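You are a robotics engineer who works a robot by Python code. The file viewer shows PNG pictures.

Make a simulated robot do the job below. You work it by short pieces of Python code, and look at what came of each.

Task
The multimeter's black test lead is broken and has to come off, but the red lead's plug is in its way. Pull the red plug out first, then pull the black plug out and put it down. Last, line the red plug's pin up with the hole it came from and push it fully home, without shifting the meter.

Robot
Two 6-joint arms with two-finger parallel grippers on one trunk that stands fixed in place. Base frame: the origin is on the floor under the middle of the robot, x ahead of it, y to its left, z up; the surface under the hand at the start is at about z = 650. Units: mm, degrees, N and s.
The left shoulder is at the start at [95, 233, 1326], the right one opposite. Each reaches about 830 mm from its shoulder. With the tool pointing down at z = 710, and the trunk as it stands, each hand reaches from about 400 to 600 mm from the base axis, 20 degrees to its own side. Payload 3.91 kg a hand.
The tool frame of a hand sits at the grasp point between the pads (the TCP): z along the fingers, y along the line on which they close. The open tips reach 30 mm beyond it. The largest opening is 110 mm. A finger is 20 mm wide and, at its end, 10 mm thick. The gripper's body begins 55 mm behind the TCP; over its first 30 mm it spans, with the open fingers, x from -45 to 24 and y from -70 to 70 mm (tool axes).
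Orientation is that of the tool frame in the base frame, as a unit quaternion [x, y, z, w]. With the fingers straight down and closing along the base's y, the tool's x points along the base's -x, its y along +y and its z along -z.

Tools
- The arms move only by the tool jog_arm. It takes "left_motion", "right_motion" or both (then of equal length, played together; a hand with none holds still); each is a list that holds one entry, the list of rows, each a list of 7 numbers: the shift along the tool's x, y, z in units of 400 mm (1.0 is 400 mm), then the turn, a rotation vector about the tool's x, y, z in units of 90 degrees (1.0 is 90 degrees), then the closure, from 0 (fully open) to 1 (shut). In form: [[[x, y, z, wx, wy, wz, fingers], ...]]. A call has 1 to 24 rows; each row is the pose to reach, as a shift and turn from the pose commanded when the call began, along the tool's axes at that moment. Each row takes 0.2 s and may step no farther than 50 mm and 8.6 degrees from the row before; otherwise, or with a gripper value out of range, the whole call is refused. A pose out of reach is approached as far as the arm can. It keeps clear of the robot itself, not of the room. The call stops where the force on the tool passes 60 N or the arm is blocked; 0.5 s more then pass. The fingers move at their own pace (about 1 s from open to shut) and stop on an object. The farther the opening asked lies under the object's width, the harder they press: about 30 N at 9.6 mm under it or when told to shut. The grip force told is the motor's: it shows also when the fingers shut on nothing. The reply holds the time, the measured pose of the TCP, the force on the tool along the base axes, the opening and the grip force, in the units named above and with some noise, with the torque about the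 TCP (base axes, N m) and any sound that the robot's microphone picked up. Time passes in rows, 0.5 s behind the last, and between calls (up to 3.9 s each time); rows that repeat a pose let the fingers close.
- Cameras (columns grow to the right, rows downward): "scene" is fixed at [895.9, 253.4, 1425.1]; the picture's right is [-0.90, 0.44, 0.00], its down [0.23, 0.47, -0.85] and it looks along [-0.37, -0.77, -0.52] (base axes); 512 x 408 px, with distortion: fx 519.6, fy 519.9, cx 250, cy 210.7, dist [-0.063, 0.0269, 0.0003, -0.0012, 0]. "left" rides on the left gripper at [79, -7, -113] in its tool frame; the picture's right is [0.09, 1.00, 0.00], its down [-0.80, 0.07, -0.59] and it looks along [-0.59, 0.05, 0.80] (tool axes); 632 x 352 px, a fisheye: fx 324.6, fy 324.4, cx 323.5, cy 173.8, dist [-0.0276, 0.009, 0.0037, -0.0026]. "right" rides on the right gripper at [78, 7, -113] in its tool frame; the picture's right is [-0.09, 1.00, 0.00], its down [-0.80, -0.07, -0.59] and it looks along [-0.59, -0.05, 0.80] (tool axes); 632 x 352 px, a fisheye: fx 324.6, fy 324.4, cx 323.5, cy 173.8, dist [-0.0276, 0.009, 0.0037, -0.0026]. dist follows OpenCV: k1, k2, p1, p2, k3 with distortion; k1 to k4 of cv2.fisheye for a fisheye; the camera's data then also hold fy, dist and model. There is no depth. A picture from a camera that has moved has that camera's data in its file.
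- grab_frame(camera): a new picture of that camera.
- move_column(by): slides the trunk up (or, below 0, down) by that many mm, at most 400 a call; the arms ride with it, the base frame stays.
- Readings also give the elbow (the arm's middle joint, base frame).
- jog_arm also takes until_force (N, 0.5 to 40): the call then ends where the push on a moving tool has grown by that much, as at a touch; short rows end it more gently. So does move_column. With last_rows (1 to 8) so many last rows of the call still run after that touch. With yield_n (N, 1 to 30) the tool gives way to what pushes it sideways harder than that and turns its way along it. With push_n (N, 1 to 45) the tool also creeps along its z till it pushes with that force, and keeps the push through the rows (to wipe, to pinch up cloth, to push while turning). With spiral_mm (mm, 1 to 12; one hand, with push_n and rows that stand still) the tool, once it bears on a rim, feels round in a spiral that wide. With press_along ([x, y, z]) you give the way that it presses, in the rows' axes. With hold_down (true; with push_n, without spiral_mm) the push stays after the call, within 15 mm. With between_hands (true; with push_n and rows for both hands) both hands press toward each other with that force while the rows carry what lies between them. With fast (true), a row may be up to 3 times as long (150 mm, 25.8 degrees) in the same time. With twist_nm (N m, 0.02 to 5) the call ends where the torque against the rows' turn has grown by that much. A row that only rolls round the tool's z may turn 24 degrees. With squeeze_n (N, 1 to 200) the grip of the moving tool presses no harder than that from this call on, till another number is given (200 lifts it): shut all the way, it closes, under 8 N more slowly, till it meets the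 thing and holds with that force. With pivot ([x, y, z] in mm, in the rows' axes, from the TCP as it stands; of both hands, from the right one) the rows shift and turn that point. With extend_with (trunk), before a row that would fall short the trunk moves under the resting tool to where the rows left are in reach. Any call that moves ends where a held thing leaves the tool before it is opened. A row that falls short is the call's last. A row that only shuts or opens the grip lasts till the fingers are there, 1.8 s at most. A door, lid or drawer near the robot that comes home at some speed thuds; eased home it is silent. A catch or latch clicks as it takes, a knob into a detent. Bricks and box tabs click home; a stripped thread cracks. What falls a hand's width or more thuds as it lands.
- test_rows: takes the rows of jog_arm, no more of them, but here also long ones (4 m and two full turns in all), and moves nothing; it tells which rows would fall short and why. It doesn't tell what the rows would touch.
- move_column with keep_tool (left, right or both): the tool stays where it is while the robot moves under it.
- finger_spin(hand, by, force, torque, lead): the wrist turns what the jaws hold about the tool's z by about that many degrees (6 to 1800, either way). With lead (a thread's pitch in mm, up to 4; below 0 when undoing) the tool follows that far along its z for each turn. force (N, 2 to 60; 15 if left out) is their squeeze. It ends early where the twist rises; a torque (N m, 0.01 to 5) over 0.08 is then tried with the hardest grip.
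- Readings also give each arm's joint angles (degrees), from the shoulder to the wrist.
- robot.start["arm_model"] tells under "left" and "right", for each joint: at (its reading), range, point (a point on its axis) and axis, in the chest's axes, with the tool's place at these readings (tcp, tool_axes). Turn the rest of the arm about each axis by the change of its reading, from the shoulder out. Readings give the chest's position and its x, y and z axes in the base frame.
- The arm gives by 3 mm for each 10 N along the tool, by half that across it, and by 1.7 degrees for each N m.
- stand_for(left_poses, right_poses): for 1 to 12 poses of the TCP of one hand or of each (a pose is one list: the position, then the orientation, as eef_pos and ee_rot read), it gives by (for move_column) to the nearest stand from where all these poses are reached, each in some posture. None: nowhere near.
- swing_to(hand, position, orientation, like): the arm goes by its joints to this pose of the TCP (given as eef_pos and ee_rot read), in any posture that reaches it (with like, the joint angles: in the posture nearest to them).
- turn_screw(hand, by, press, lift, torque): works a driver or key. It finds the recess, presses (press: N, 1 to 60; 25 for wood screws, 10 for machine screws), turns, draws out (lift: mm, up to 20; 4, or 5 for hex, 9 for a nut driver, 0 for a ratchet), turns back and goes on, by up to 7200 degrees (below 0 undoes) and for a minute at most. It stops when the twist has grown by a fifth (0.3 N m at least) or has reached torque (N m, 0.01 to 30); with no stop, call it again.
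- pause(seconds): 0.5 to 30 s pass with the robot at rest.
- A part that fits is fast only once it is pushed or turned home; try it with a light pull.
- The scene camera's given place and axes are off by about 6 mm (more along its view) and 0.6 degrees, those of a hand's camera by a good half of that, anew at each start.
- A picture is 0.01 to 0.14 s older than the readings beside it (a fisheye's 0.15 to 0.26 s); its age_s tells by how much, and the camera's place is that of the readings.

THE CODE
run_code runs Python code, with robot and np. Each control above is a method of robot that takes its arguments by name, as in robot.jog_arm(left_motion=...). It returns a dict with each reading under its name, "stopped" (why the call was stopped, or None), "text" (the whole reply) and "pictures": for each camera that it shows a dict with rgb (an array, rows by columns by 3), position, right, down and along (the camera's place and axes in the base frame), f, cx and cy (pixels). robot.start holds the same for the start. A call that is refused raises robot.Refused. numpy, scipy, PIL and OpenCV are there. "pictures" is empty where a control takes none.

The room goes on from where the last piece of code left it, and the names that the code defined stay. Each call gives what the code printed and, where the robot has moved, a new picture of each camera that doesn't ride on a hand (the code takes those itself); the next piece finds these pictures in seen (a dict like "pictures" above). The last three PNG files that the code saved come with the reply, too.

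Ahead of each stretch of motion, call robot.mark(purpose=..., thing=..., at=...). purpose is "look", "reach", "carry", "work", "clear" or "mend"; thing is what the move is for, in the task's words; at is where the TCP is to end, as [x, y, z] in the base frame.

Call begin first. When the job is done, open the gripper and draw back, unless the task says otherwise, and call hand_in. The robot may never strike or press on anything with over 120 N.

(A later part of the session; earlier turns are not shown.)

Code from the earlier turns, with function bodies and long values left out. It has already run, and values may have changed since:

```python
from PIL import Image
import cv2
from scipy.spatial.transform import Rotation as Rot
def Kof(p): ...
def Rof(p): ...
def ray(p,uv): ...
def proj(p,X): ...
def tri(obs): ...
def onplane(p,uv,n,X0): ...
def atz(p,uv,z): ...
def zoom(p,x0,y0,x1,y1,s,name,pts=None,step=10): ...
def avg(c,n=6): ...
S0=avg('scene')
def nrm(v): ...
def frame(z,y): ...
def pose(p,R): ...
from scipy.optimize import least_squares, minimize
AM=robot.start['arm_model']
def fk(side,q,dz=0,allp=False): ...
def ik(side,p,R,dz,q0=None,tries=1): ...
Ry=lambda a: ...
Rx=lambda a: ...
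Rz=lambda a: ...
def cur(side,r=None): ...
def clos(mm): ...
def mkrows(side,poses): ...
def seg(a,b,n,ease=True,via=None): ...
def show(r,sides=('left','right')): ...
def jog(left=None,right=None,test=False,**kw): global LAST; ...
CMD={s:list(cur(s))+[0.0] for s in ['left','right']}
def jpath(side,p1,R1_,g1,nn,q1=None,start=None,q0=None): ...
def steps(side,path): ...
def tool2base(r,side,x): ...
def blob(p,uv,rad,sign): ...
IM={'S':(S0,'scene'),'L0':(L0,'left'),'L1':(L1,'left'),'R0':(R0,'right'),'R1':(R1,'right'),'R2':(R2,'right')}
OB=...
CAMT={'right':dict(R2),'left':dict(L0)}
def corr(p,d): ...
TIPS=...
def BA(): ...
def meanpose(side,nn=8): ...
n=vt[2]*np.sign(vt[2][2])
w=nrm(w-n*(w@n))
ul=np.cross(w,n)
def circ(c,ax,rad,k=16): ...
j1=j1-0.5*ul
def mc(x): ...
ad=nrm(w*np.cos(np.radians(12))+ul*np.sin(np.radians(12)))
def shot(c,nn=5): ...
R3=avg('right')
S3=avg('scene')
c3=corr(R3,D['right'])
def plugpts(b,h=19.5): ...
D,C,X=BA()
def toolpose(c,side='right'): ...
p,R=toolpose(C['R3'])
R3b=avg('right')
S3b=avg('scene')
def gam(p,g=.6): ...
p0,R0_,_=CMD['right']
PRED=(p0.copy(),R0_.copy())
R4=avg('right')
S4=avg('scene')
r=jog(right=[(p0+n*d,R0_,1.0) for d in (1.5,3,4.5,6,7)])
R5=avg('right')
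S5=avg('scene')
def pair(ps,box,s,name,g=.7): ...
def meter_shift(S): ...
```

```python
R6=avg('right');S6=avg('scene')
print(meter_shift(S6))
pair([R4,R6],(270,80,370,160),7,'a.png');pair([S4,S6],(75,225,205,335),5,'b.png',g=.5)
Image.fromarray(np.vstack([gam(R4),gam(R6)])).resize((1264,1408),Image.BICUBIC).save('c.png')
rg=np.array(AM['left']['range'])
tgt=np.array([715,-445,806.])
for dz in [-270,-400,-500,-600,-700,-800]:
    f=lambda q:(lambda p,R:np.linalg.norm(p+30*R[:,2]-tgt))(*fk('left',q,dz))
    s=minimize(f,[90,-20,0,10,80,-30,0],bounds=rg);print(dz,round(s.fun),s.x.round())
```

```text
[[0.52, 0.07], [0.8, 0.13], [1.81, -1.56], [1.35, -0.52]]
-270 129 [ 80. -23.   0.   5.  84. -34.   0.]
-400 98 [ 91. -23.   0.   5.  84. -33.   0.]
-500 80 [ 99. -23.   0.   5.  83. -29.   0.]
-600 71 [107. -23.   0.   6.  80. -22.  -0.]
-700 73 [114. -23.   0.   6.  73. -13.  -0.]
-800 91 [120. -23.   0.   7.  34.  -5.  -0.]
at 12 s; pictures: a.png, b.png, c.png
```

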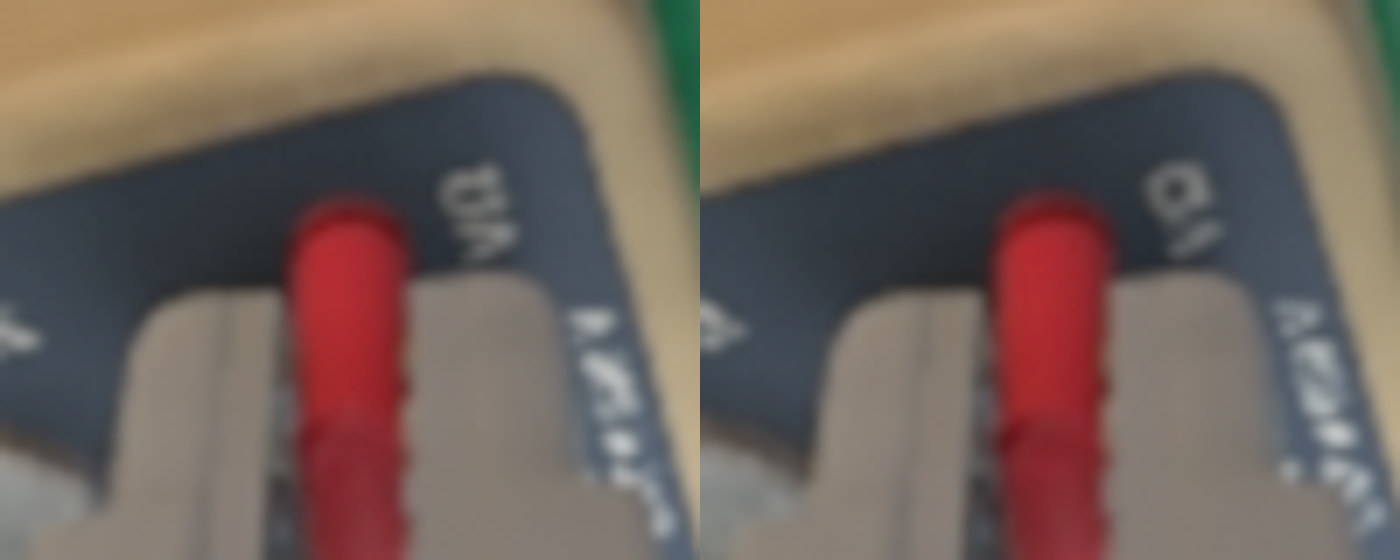

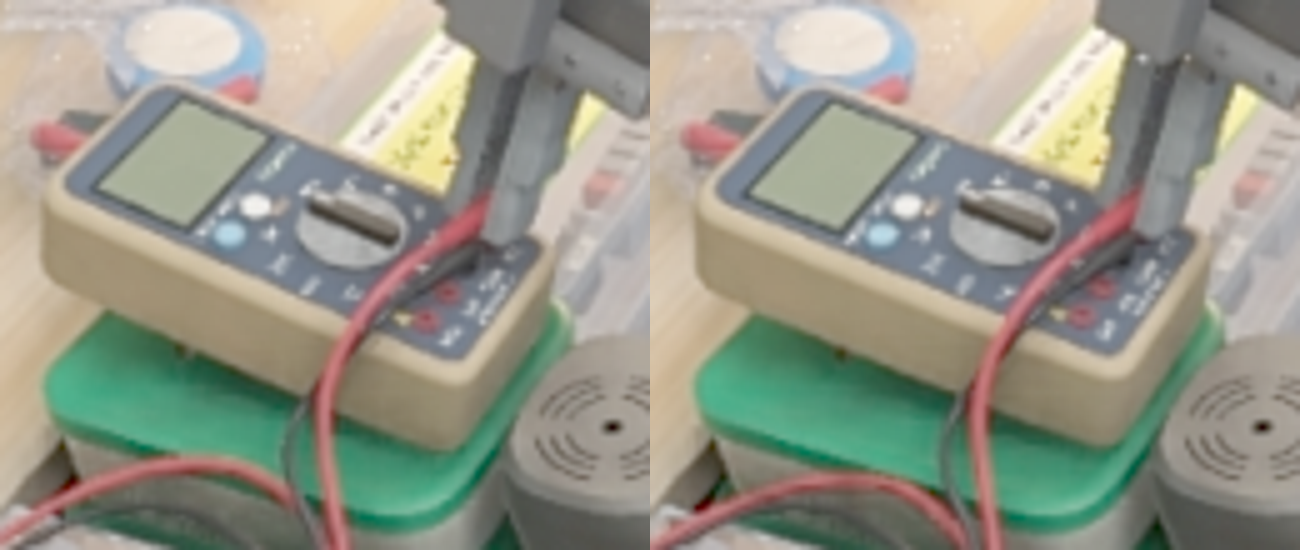

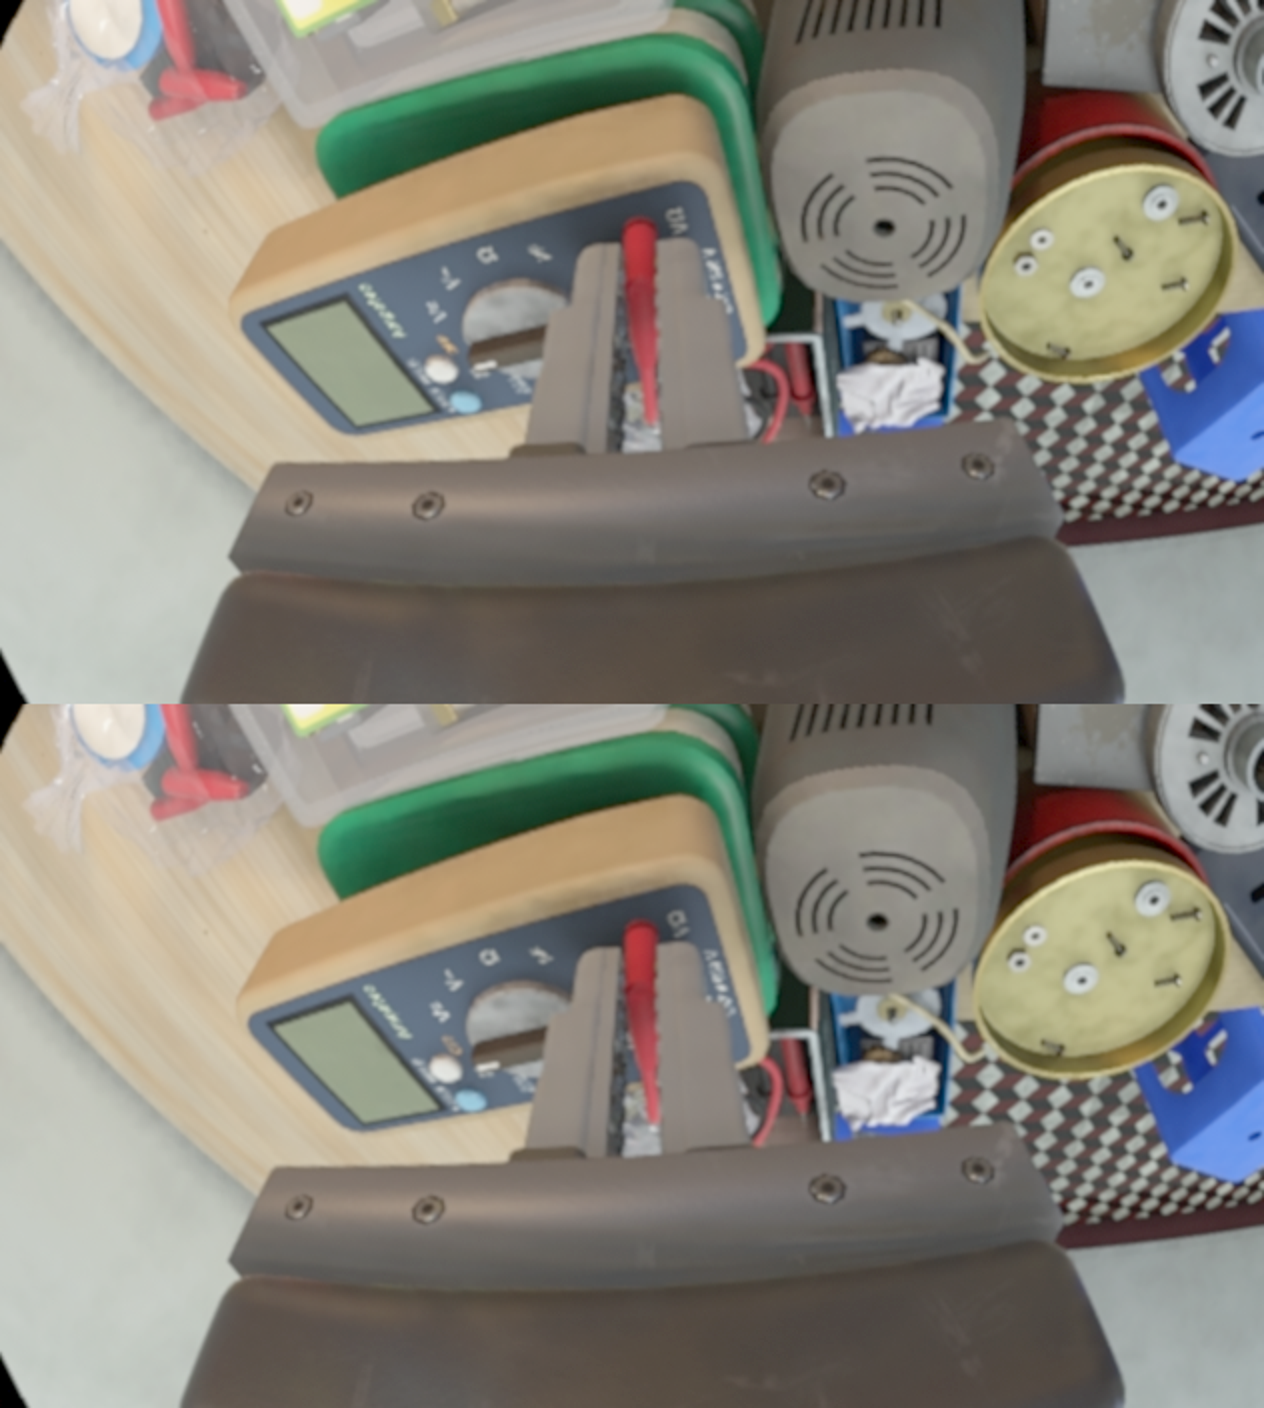

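```python
del OB['diode']['R3']
STIP=[('R2',(-9.5,22,0),(180,243)),('R2',(-9.5,-15,0),(162.5,234.6)),('R3',(-9.5,19,0),(177.5,276.3)),('R3',(-9.5,-12,0),(163.2,267.2))]
def BA2():
    names=list(OB);ims=[k for k in IM if k!='S']
    X0=np.array([X[k] if k in X else tri([(IM[i][0],uv) for i,uv in OB[k].items()])[0] for k in names])
    def unpack(x):
        D={'scene':x[:6],'left':x[6:12],'right':x[12:18]};tz,tw=x[18:20]
        E={k:x[20+6*i:26+6*i] for i,k in enumerate(ims)};E['S']=np.zeros(6)
        return D,tz,tw,E,x[20+6*len(ims):].reshape(-1,3)
    def f(x,verbose=False):
        D,tz,tw,E,Xs=unpack(x);res=[D['scene']/[5,5,8,.5,.5,.5],D['left']/[3,3,4,.35,.35,.35],D['right']/[3,3,4,.35,.35,.35],[(tz-30)/.5,(tw-9.5)/.7]]
        for k in ims: res.append(E[k]/[.7,.7,.7,.12,.12,.12])
        cs={}
        for i,(p,c) in IM.items():
            q=cs[i]=corr(p,D[c]+E[i]);js=[j for j,k in enumerate(names) if i in OB[k]]
            e=proj(q,Xs[js])-np.array([OB[names[j]][i] for j in js]);res.append(e.ravel()/.35)
            if verbose: print(i,{names[j]:e[m].round(1).tolist() for m,j in enumerate(js) if abs(e[m]).max()>.5})
        for s,sx,y,uv in TIPS:
            e=proj(corr(CAMT[s],D[s]),[sx*tw,y,tz])[0]-uv;res.append(e/1.5)
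            if verbose: print(s,e.round(1),end=';')
        ct=corr(CAMT['right'],D['right'])
        for i,xt,uv in STIP:
            R=Rof(cs[i]).T@Rof(ct);p=cs[i]['position']-R@ct['position']
            e=proj(cs['S'],p+R@(np.array(xt)+[0,0,tz]))[0]-uv;res.append(e/.5)
            if verbose: print('S',e.round(1),end=';')
        return np.concatenate(res)
    x0=np.r_[np.zeros(18),30,10,np.zeros(6*len(ims)),X0.ravel()]
    s=least_squares(f,x0,loss='soft_l1',f_scale=2);f(s.x,True)
    D,tz,tw,E,Xs=unpack(s.x)
    print('\n',{k:v.round(2) for k,v in D.items()},tz,tw,s.cost)
    return D,{i:corr(p,D[c]+E[i]) for i,(p,c) in IM.items()},dict(zip(names,Xs))
D,C,X=BA2()
pts=np.array([X[k] for k in ['lcd1','lcd2','lcd3','lcd4','ohm','diode','vohm','degc']])
u,s,vt=np.linalg.svd(pts-pts.mean(0));print(vt[2],n,X['jack4'],X['vohm'])
CT={s:corr(CAMT[s],D[s]) for s in CAMT}
p3,R3_=toolpose(C['R3'])
back=onplane(C['R3'],(318.3,105.6),n,X['jack4']);rr=np.linalg.norm(onplane(C['R3'],(334.3,173),n,X['jack4'])-onplane(C['R3'],(347.5,172.3),n,X['jack4']))/2
j1n=back+rr*ad;print(rr,j1n,j1,p3,nrm(X['jack4']-j1n),np.linalg.norm(X['jack4']-j1n))
j1=j1n;j4=X['jack4'];j2=(2*j1+j4)/3
JT=R3_.T@(j1-p3);NT=R3_.T@n;print('jack in tool',JT,NT,[mc(p3+R3_@[x,0,30]) for x in (-10,0,10)])
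```

```text
S {'lcd4': [0.1, 0.6]}
L0 {}
L1 {}
R0 {}
R1 {}
R2 {}
R3 {}
right [ 1.7 -0.9];right [ 1.8 -1.1];right [-0.8 -0.3];right [-1.   0.1];right [ 2.6 -0. ];right [-0.4  0.2];left [1.2 1.4];left [-0.5 -1.5];S [-0.9 -0.5];S [0.  0.1];S [-0.4 -1.1];S [ 0.6 -0.4];
 {'scene': array([-0.3 ,  2.4 ,  3.01,  0.29, -0.81,  0.1 ]), 'left': array([ 0.07, -0.41,  4.96,  0.02,  0.12,  0.38]), 'right': array([ 0.94, -3.23, -4.  , -0.13, -0.15, -0.07])} 29.938410798294882 9.60308790603503 28.1879698537069
[ 0.1644426  -0.16208214 -0.97297894] [-0.16747488  0.15250777  0.97400901] [ 714.49289109 -460.73713185  810.67455958] [ 672.03452266 -487.88273338  806.97838403]
4.220818891567251 [ 678.57080443 -494.80926753  809.83290257] [ 681.24983353 -494.00396895  809.35896717] [ 670.59751615 -487.60497153  853.27723824] [0.72543747 0.68807818 0.01699705] 49.517826351076785
jack in tool [ 7.71795791 -0.71699321 44.07725667] [-0.17695901  0.0027619  -0.98421435] [array([14.8,  2.5, 17. ]), array([ 5.1,  0.4, 15.2]), array([-4.5, -1.7, 13.5])]
at 12 s; pictures: none, as the robot has not moved
```

```python
JT=np.array([7.3,0,44.])
def about(base,pt_tool,axis,deg,shift=0,g=1.0):
    p,R=base[0],base[1];c=p+R@pt_tool;Q=Rot.from_rotvec(nrm(axis)*np.radians(deg)).as_matrix()
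    return (c+Q@(p-c)+shift,Q@R,g)
robot.mark(purpose='work',thing='red plug',at=(p0+3*n).tolist())
seq=[(5,5.5),(12,4),(16,3),(9,3),(1,3),(-7,3),(-14,3),(-16,3),(-8,3),(0,3),(0,3),(0,3)]
r=jog(right=[about(PRED,JT,n,a,n*h) for a,h in seq])
R7=avg('right');S7=avg('scene')
print(meter_shift(S7))
pair([R4,R7],(270,80,370,160),7,'a.png');pair([S4,S7],(75,225,205,335),5,'b.png',g=.5)
```

```text
right err [-1.9  0.2  0.9] [0.24 0.12 0.31]
t 14.5 stopped: None
right [670.0, -487.6, 856.0] [-0.288, 0.944, -0.07, 0.142] F [0.4, -0.4, 0.1] T [0.0, 0.04, -0.01] open 7.6 grip 29.7 q [50.3, 41.9, 0.0, 63.4, 33.8, -99.6, -40.4]
["right joints allow a turn about the tool's z of: [210.0, -130.0]", 'trunk travel left (down, up): [-543.0, 397.0]', 'chest position: [5.1, -1.9, 1049.2]', 'heard: pop']
[[2.09, 0.65], [2.5, 0.31], [2.33, 0.02], [2.53, 0.06]]
at 14 s; pictures: scene, a.png, b.png
```

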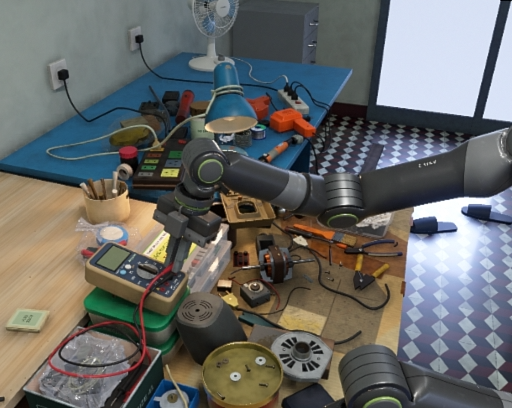

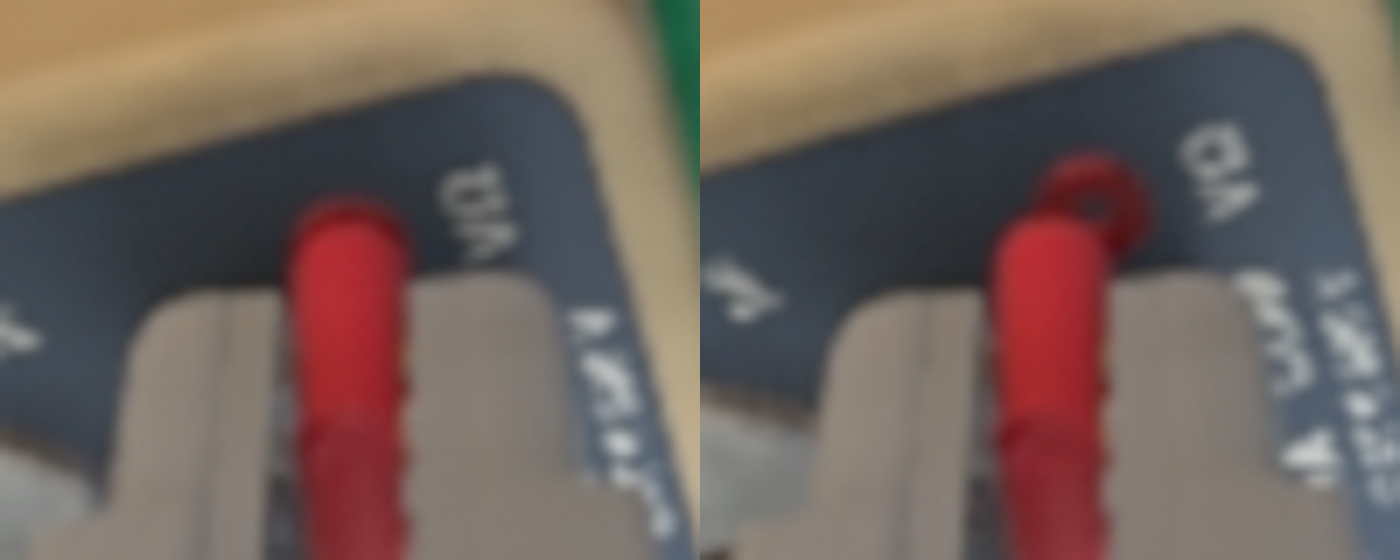

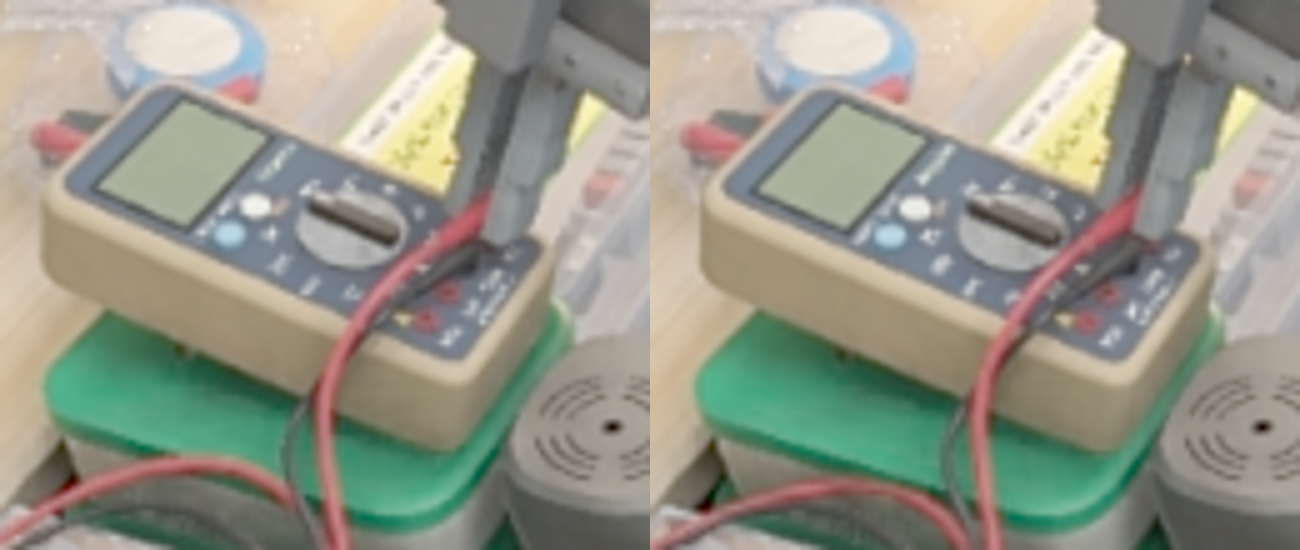

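```python
robot.mark(purpose='work',thing='red plug',at=(p0+38*n).tolist())
r=jog(right=[(p0+n*d,R0_,1.0) for d in (6,12,20,30,38)])
R8=avg('right');S8=avg('scene');r8=r
print(meter_shift(S8))
zoom(gam(R8),240,20,400,180,6,'a.png');zoom(gam(S8),100,215,220,325,8,'b.png')
```

```text
right err [-2.6 -0.4  1.8] [ 0.32 -0.1   0.22]
t 15.8 stopped: None
right [663.5, -482.8, 891.0] [-0.287, 0.944, -0.07, 0.144] F [1.0, 0.9, 0.3] T [0.01, -0.01, 0.04] open 9.2 grip 0.1 q [52.4, 43.3, 0.0, 66.2, 35.0, -104.3, -38.9]
["right joints allow a turn about the tool's z of: [210.0, -130.0]", 'trunk travel left (down, up): [-543.0, 397.0]', 'chest position: [5.1, -1.8, 1049.2]']
[[2.08, 0.65], [2.5, 0.32], [2.34, 0.02], [2.52, 0.08]]
at 16 s; pictures: scene, a.png, b.png
```

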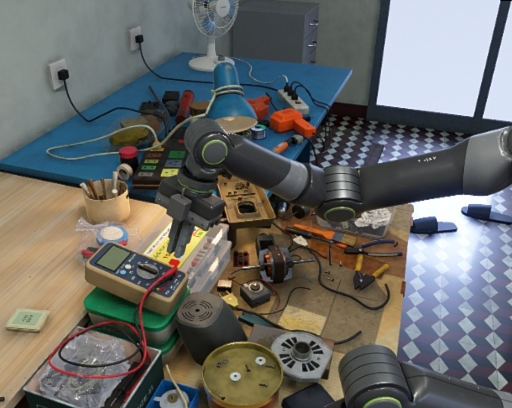

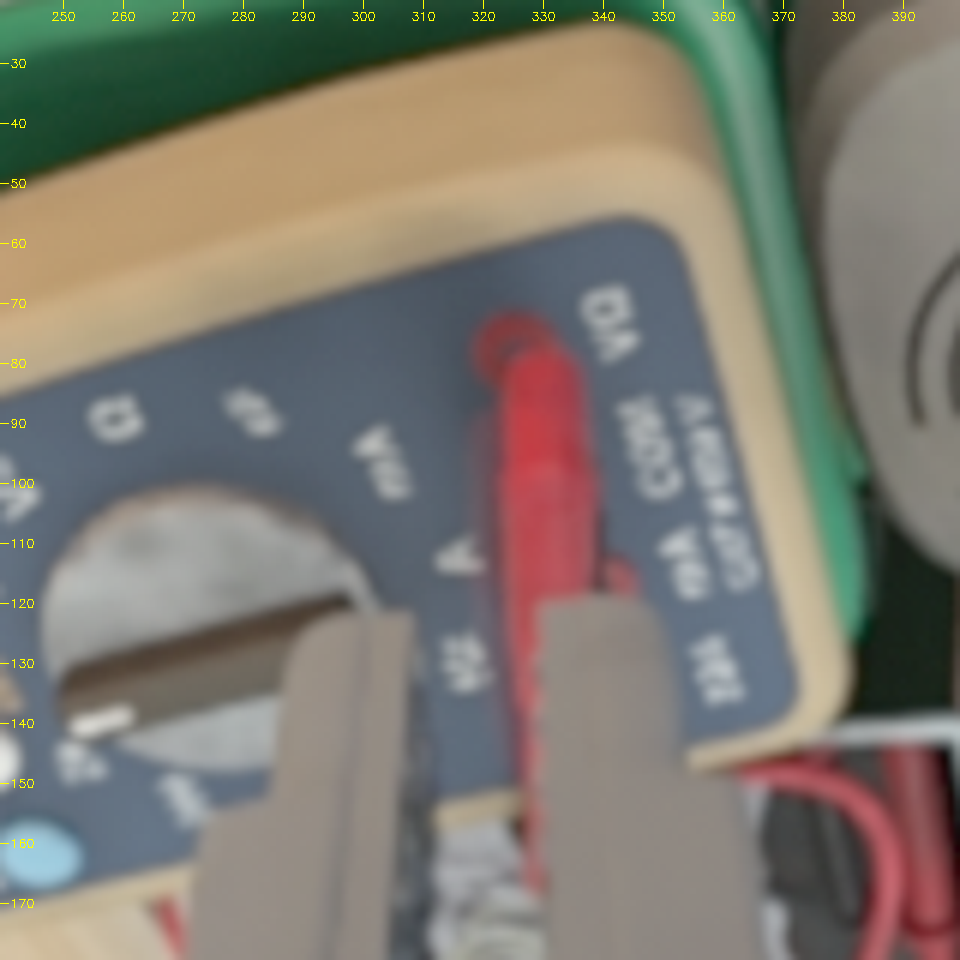

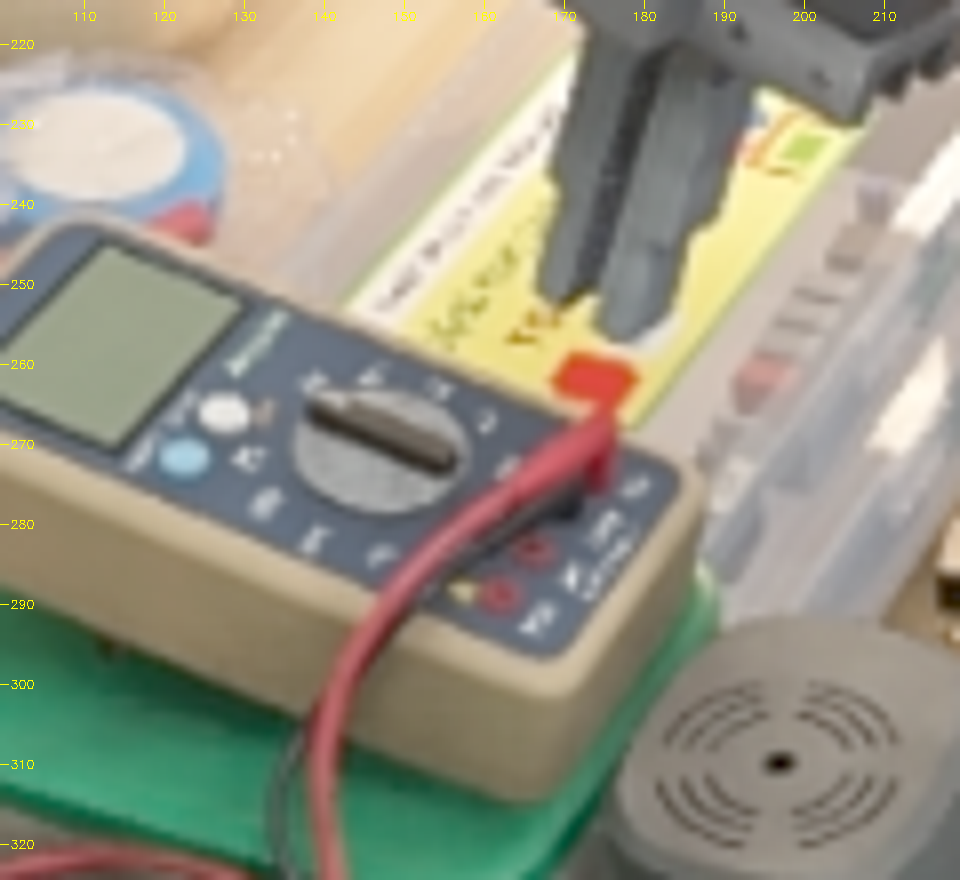

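```python
print(r8['text'])
print(mkrows('right',[(p0+n*38,R0_,1.0)]))
R9=avg('right',10);S9=avg('scene',10)
zoom(gam(R9,.7),295,60,365,175,9,'a.png');zoom(gam(S9),140,235,195,300,16,'b.png')
pair([S0,S7,S9],(150,255,185,290),14,'c.png',g=.6)
```

```text
time_s: 15.8
left_eef_pos: [605.3, -20.1, 784.8]
left_ee_rot: [0.0, 1.0, 0.001, -0.001]
left_contact_force: [-0.1, 0.4, 0.5]
left_ft_torque: [0.03, 0.05, -0.01]
left_opening: 110.1
left_grasp_force: 0.1
left_joint angles: [56.6, -17.0, 0.0, 61.8, -4.2, -115.7, 23.9]
left_elbow: [354.8, 92.9, 868.2]
right_eef_pos: [663.5, -482.8, 891.0]
right_ee_rot: [-0.287, 0.944, -0.07, 0.144]
right_contact_force: [1.0, 0.9, 0.3]
right_ft_torque: [0.01, -0.01, 0.04]
right_opening: 9.2
right_grasp_force: 0.1
right_joint angles: [52.4, 43.3, 0.0, 66.2, 35.0, -104.3, -38.9]
right_elbow: [347.3, -437.8, 934.5]
right joints allow a turn about the tool's z of: [210.0, -130.0]
trunk travel left (down, up): [-543.0, 397.0]
chest position: [5.1, -1.8, 1049.2]
chest axes: [[1.0, 0.0, -0.005], [0.0, 1.0, 0.0022], [0.005, -0.0022, 1.0]]
[[0.0, 0.0, 0.0, 0.0, 0.0, 0.0, 1.0]]
at 16 s; pictures: a.png, b.png, c.png
```

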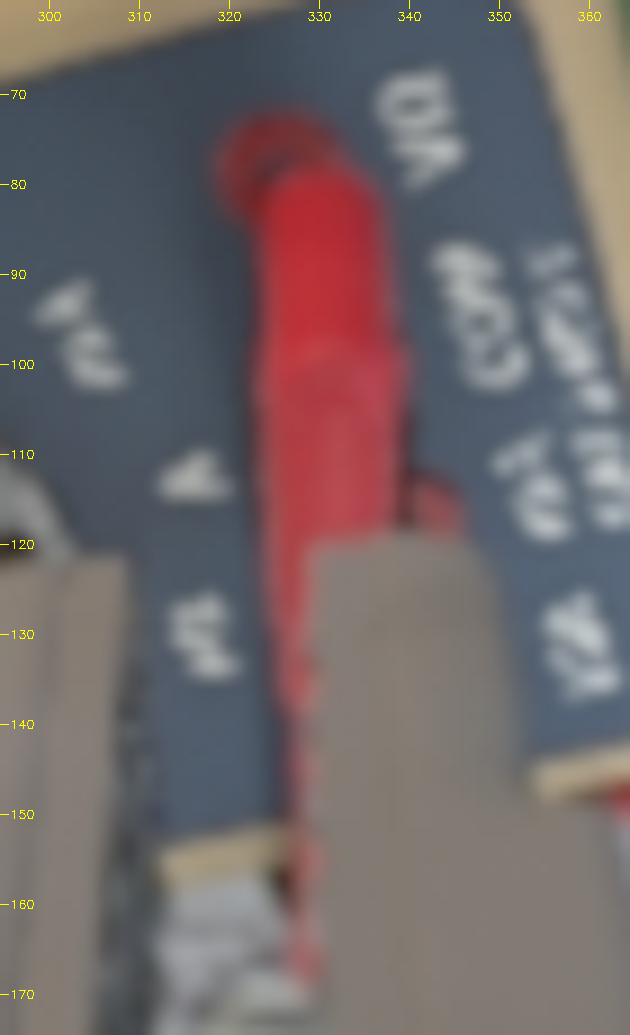

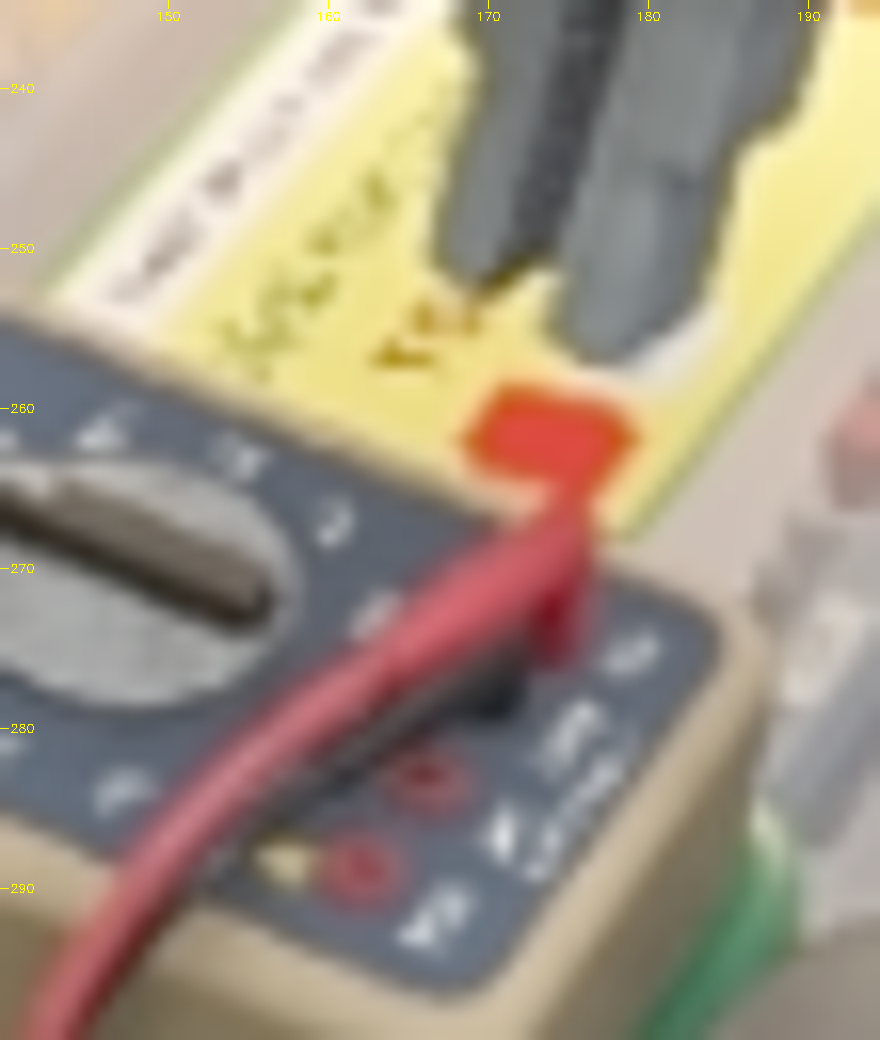

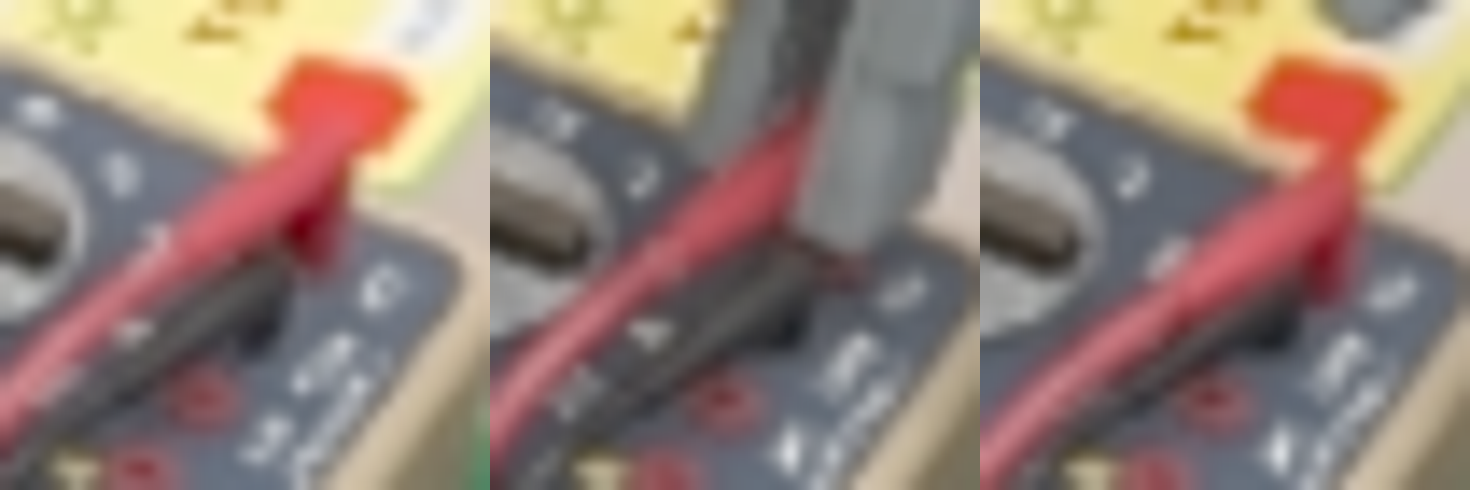

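```python
cS=C['S']
MK=[('white',4,9),('blue',4,9),('ohm',2.5,7),('vohm',2.5,8),('degc',2.5,6),('diode',2.5,7)]
Xc=X['white']*.5+X['jack4']*.25+X['vohm']*.25
def meterfit(S,x0=(0,0,0)):
    # photometric fit of dx,dy,yaw of the face against the first scene picture
    g0=cv2.GaussianBlur(S0['rgb'].astype(np.float32).mean(2),(0,0),.8);g1=cv2.GaussianBlur(S['rgb'].astype(np.float32).mean(2),(0,0),.8)
    from scipy.ndimage import map_coordinates as mcd
    G=np.array([j1+w*a+ul*b for a in np.arange(-8,58,1.5) for b in np.arange(26,135,1.5)]+[j1+w*a+ul*b for a in np.arange(30,62,1.5) for b in np.arange(-24,-6,1.5)])
    uv=proj(cS,G);I0=mcd(g0,[uv[:,1],uv[:,0]],order=3)
    def f(x):
        uv=proj(cS,(G-Xc)@Rz(x[2]).T+Xc+[x[0],x[1],0]);return mcd(g1,[uv[:,1],uv[:,0]],order=1,output=float)*x[3]+x[4]-I0
    s=least_squares(f,list(x0)+[1,0],loss='soft_l1',f_scale=5,diff_step=None,x_scale=[1,1,1,.1,10]);return s.x[:3],np.std(s.fun)
mx,e=meterfit(S9,(-4,1,0));print(mx,e)
def MT(P,mx): return (np.array(P)-Xc)@Rz(mx[2]).T+Xc+[mx[0],mx[1],0]
def regcam(Rimg,mx,keys=('ohm','vohm','white','diode'),extra=(),verbose=True):
    c=corr(Rimg,D['right']);ob=[]
    for k,_,rad in MK:
        if k in keys: P_=MT(X[k],mx);ob.append((P_,blob(Rimg,proj(c,P_)[0],rad,1)))
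    try: ob.append((X['spk'],blob(Rimg,proj(c,X['spk'])[0],7,-1)))
    except Exception as ex: print(ex)
    ob+=list(extra)
    f=lambda d:np.r_[d/[1,1,1,.15,.15,.15],np.concatenate([(proj(corr(c,d),P_)[0]-uv)/.4 for P_,uv in ob])]
    s=least_squares(f,np.zeros(6),loss='soft_l1')
    if verbose: print('reg',s.x.round(2),(s.fun[6:]*.4).round(1))
    return corr(c,s.x)
c9=regcam(R9,mx);p9,R9_=toolpose(c9);print(p9,p9-CMD['right'][0],proj(c9,MT(j1,mx)))
c3=C['R3']
for nm,o in {'top0':[(cS,(173.3,263.2)),(c3,(319.5,137)),(C['R2'],(337,85))],'top':[(cS,(175.3,266)),(c9,(331.3,98.7))],'neck':[(cS,(161,276.2)),(c9,(329.8,137))]}.items():
    x,e=tri(o);print(nm,x,mc(x),e)
print(mc(onplane(c9,(330.3,77.7),n,MT(j1,mx))+4*ad),mc(MT(j1,mx)))
```

```text
[-3.28842937  2.90576513  0.29573223] 7.27518552162493
reg [-0.42  0.09  0.06  0.01  0.03  0.02] [-0.1 -0.   0.1  0.1 -0.1 -0.   0.1 -0.   0.  -0. ]
[ 663.84918414 -483.27664409  890.62780562] [-2.22788136 -0.8576109   1.45809558] [[326.37253645  77.50395289]]
top0 [ 674.54152973 -492.4408815   831.85158062] [-0.9  0.6 22.5] [array([0.5, 0.3]), array([-1.7,  0.8]), array([-0.2,  0.2])]
top [ 673.57324003 -485.98275523  829.90262141] [ 2.9 -5.  21.7] [array([0.3, 0.1]), array([-0.8,  0.4])]
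neck [ 705.42903982 -471.36373453  827.12425202] [35.8  5.9 15.9] [array([0.7, 0.4]), array([-1.9,  1. ])]
[ 4.3 -5.6  1. ] [-0.5 -4.1  1. ]
at 16 s; pictures: none, as the robot has not moved
```

```python
def hand_poses(H,yaw,dn,pit):
    Pm=Rz(yaw)@Rx(dn)@Ry(-pit);a,b,c=Pm.T
    RR=frame(-c,b)@Ry(-10);pr=np.array(H)-RR@JT      # H: middle of the barrel's lower end
    RL=frame(-b,a);pl=np.array(H)+0*c-23*RL[:,2]
    return (pr,RR),(pl,RL),Pm
import io,contextlib
for H,yaw,dn,pit in [([655,-255,815],15,15,10),([665,-250,815],18,15,10),([645,-265,815],12,15,10),([655,-255,830],15,20,15),([660,-245,800],15,25,10),([650,-240,815],15,15,10)]:
    (pr,RR),(pl,RL),Pm=hand_poses(H,yaw,dn,pit)
    print(H,yaw,dn,pit,RL[:,0].round(2),RL[:,2].round(2),RR[:,2].round(2))
    a=jpath('left',pl,RL,clos(24),16,q1=[58,-18,0,40,70,-53,-77]);b=jpath('right',pr,RR,1.0,16)
    print('   ',jog(left=a,right=b,test=True))
```

```text
[655, -255, 815] 15 15 10 [ 0.1   0.29 -0.95] [ 0.25 -0.93 -0.26] [ 0.27  0.32 -0.91]
ik 0.0 [  57.  -17.    0.   60.   -4. -115.   24.] 0.0 [ 56. -20.   0.  42.  60. -51. -81.]
ik 0.0 [  53.   42.    0.   63.   34. -103.  -40.] 0.0 [  48.   26.    0.   80.   46. -108.    5.]
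    every row is in reach
[665, -250, 815] 18 15 10 [ 0.09  0.3  -0.95] [ 0.3  -0.92 -0.26] [ 0.25  0.34 -0.91]
ik 0.0 [  57.  -17.    0.   60.   -4. -115.   24.] 0.0 [ 55. -20.   0.  42.  59. -49. -79.]
ik 0.0 [  53.   42.    0.   63.   34. -103.  -40.] 0.0 [  50.   26.    0.   76.   45. -108.    1.]
    every row is in reach
[645, -265, 815] 12 15 10 [ 0.12  0.29 -0.95] [ 0.2  -0.94 -0.26] [ 0.28  0.31 -0.91]
ik 0.0 [  57.  -17.    0.   60.   -4. -115.   24.] 0.0 [ 57. -20.   0.  39.  62. -53. -83.]
ik 0.0 [  53.   42.    0.   63.   34. -103.  -40.] 0.0 [  46.   28.    0.   84.   46. -108.    8.]
    every row is in reach
[655, -255, 830] 15 20 15 [ 0.16  0.39 -0.91] [ 0.24 -0.91 -0.34] [ 0.33  0.41 -0.85]
ik 0.0 [  57.  -17.    0.   60.   -4. -115.   24.] 0.0 [ 57. -20.   0.  45.  52. -55. -77.]
ik 0.0 [  53.   42.    0.   63.   34. -103.  -40.] 0.0 [  46.   30.    0.   83.   53. -103.    8.]
    every row is in reach
[660, -245, 800] 15 25 10 [ 0.06  0.45 -0.89] [ 0.23 -0.88 -0.42] [ 0.23  0.47 -0.85]
ik 0.0 [  57.  -17.    0.   60.   -4. -115.   24.] 0.0 [ 59. -19.   0.  40.  49. -56. -72.]
ik 0.0 [  53.   42.    0.   63.   34. -103.  -40.] 0.0 [  47.   28.    0.   74.   55. -103.    5.]
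    every row is in reach
[650, -240, 815] 15 15 10 [ 0.1   0.29 -0.95] [ 0.25 -0.93 -0.26] [ 0.27  0.32 -0.91]
ik 0.0 [  57.  -17.    0.   60.   -4. -115.   24.] 0.0 [ 52. -19.   0.  48.  58. -54. -78.]
ik 0.0 [  53.   42.    0.   63.   34. -103.  -40.] 0.0 [  48.   25.    0.   83.   44. -109.    6.]
    every row is in reach
at 16 s; pictures: scene
```

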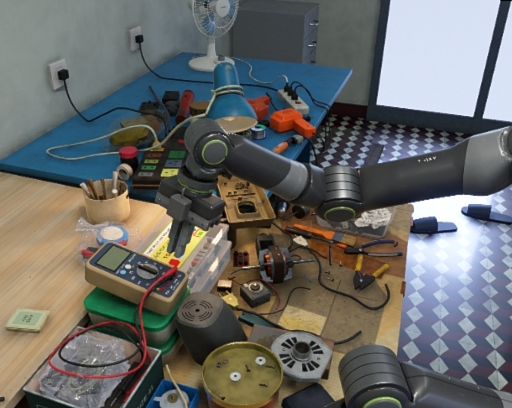

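```python
tg=about(PRED,JT,-n,3,4*w-5.6*ul-0.6*n,clos(24))
robot.mark(purpose='mend',thing='red plug',at=tg[0].tolist())
path=[(p,R,clos(24)) for p,R,g in seg(CMD['right'],tg,7,via=tg[0]+25*n)]
r=jog(right=path)
R10=avg('right');S10=avg('scene')
zoom(gam(R10),260,85,390,195,8,'a.png');zoom(gam(S10),140,235,200,300,14,'b.png')
```

```text
right err [-2.5  0.7  1.3] [0.12 0.09 0.04]
t 17.8 stopped: None
right [669.1, -480.9, 851.7] [-0.261, 0.952, -0.072, 0.145] F [-0.4, -0.3, 0.4] T [0.0, -0.01, -0.04] open 23.9 grip 0.1 q [49.6, 41.2, 0.0, 64.6, 33.0, -99.5, -36.5]
["right joints allow a turn about the tool's z of: [210.0, -130.0]", 'trunk travel left (down, up): [-543.0, 397.0]', 'chest position: [5.3, -1.8, 1049.2]']
at 18 s; pictures: scene, a.png, b.png
```

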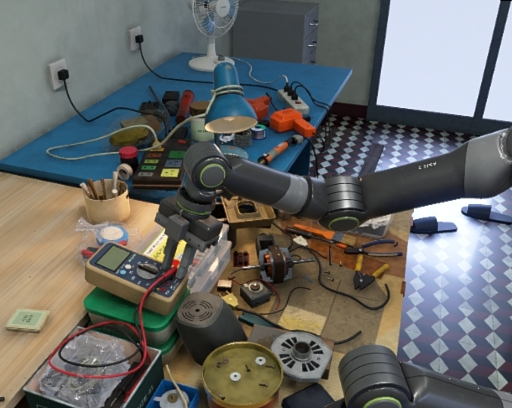

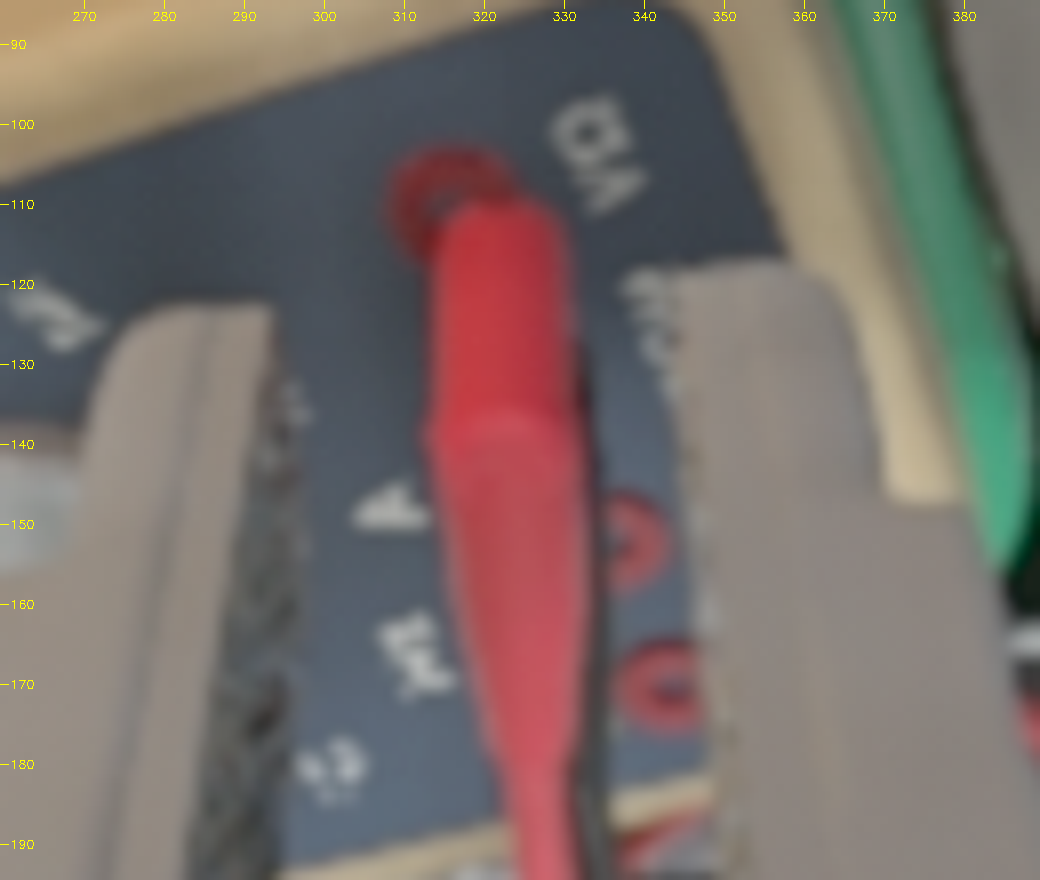

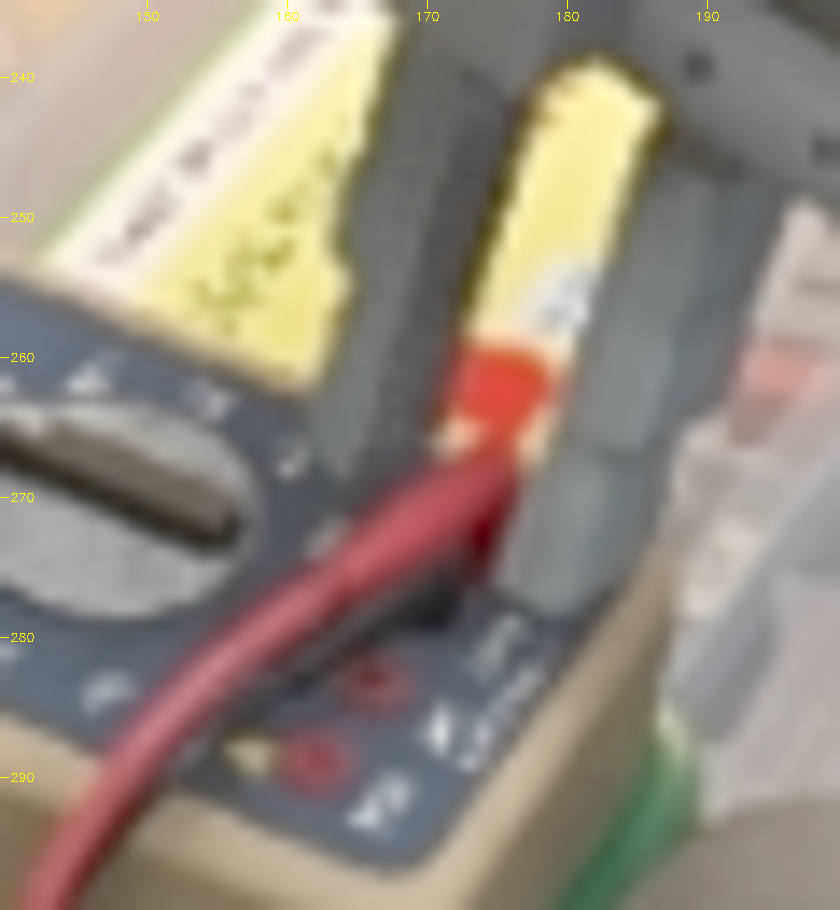

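```python
p1,R1_,_=CMD['right'];p1=p1+1.5*R1_[:,1];PRED2=(p1.copy(),R1_.copy())
r=jog(right=[(p1,R1_,clos(24)),(p1,R1_,1.0)])
R11=avg('right')
if r['right_grasp_force']>20 and r['right_opening']>5:
    robot.mark(purpose='carry',thing='red plug',at=(p1+28*n).tolist())
    r=jog(right=[(p1+n*d-ul*e,R1_,1.0) for d,e in ((3,0),(10,0),(18,2),(24,7),(28,14))])
R12=avg('right');S12=avg('scene')
pair([R4,R11,R12],(285,80,355,190),7,'c.png')
zoom(gam(R12),240,40,400,190,6,'a.png');zoom(gam(S12),130,225,215,310,11,'b.png')
```

```text
right err [-1.7 -0.5  1.5] [0.2  0.23 0.05]
t 18.7 stopped: None
right [669.1, -480.8, 851.5] [-0.261, 0.952, -0.071, 0.144] F [-1.0, -0.4, -0.5] T [0.02, -0.02, -0.01] open 7.7 grip 30.1 q [49.4, 41.2, 0.0, 65.0, 33.1, -99.7, -36.3]
["right joints allow a turn about the tool's z of: [200.0, -130.0]", 'trunk travel left (down, up): [-543.0, 397.0]', 'chest position: [5.2, -1.8, 1049.2]']
right err [-2.1  0.3  1.6] [0.12 0.09 0.04]
t 20.0 stopped: None
right [654.5, -466.0, 875.7] [-0.261, 0.952, -0.072, 0.145] F [-0.5, -0.1, -1.0] T [-0.02, 0.0, 0.02] open 7.7 grip 30.0 q [48.8, 42.0, 0.0, 72.1, 34.7, -105.1, -32.6]
["right joints allow a turn about the tool's z of: [200.0, -140.0]", 'trunk travel left (down, up): [-543.0, 397.0]', 'chest position: [5.0, -1.7, 1049.2]']
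at 20 s; pictures: scene, c.png, a.png, b.png
```

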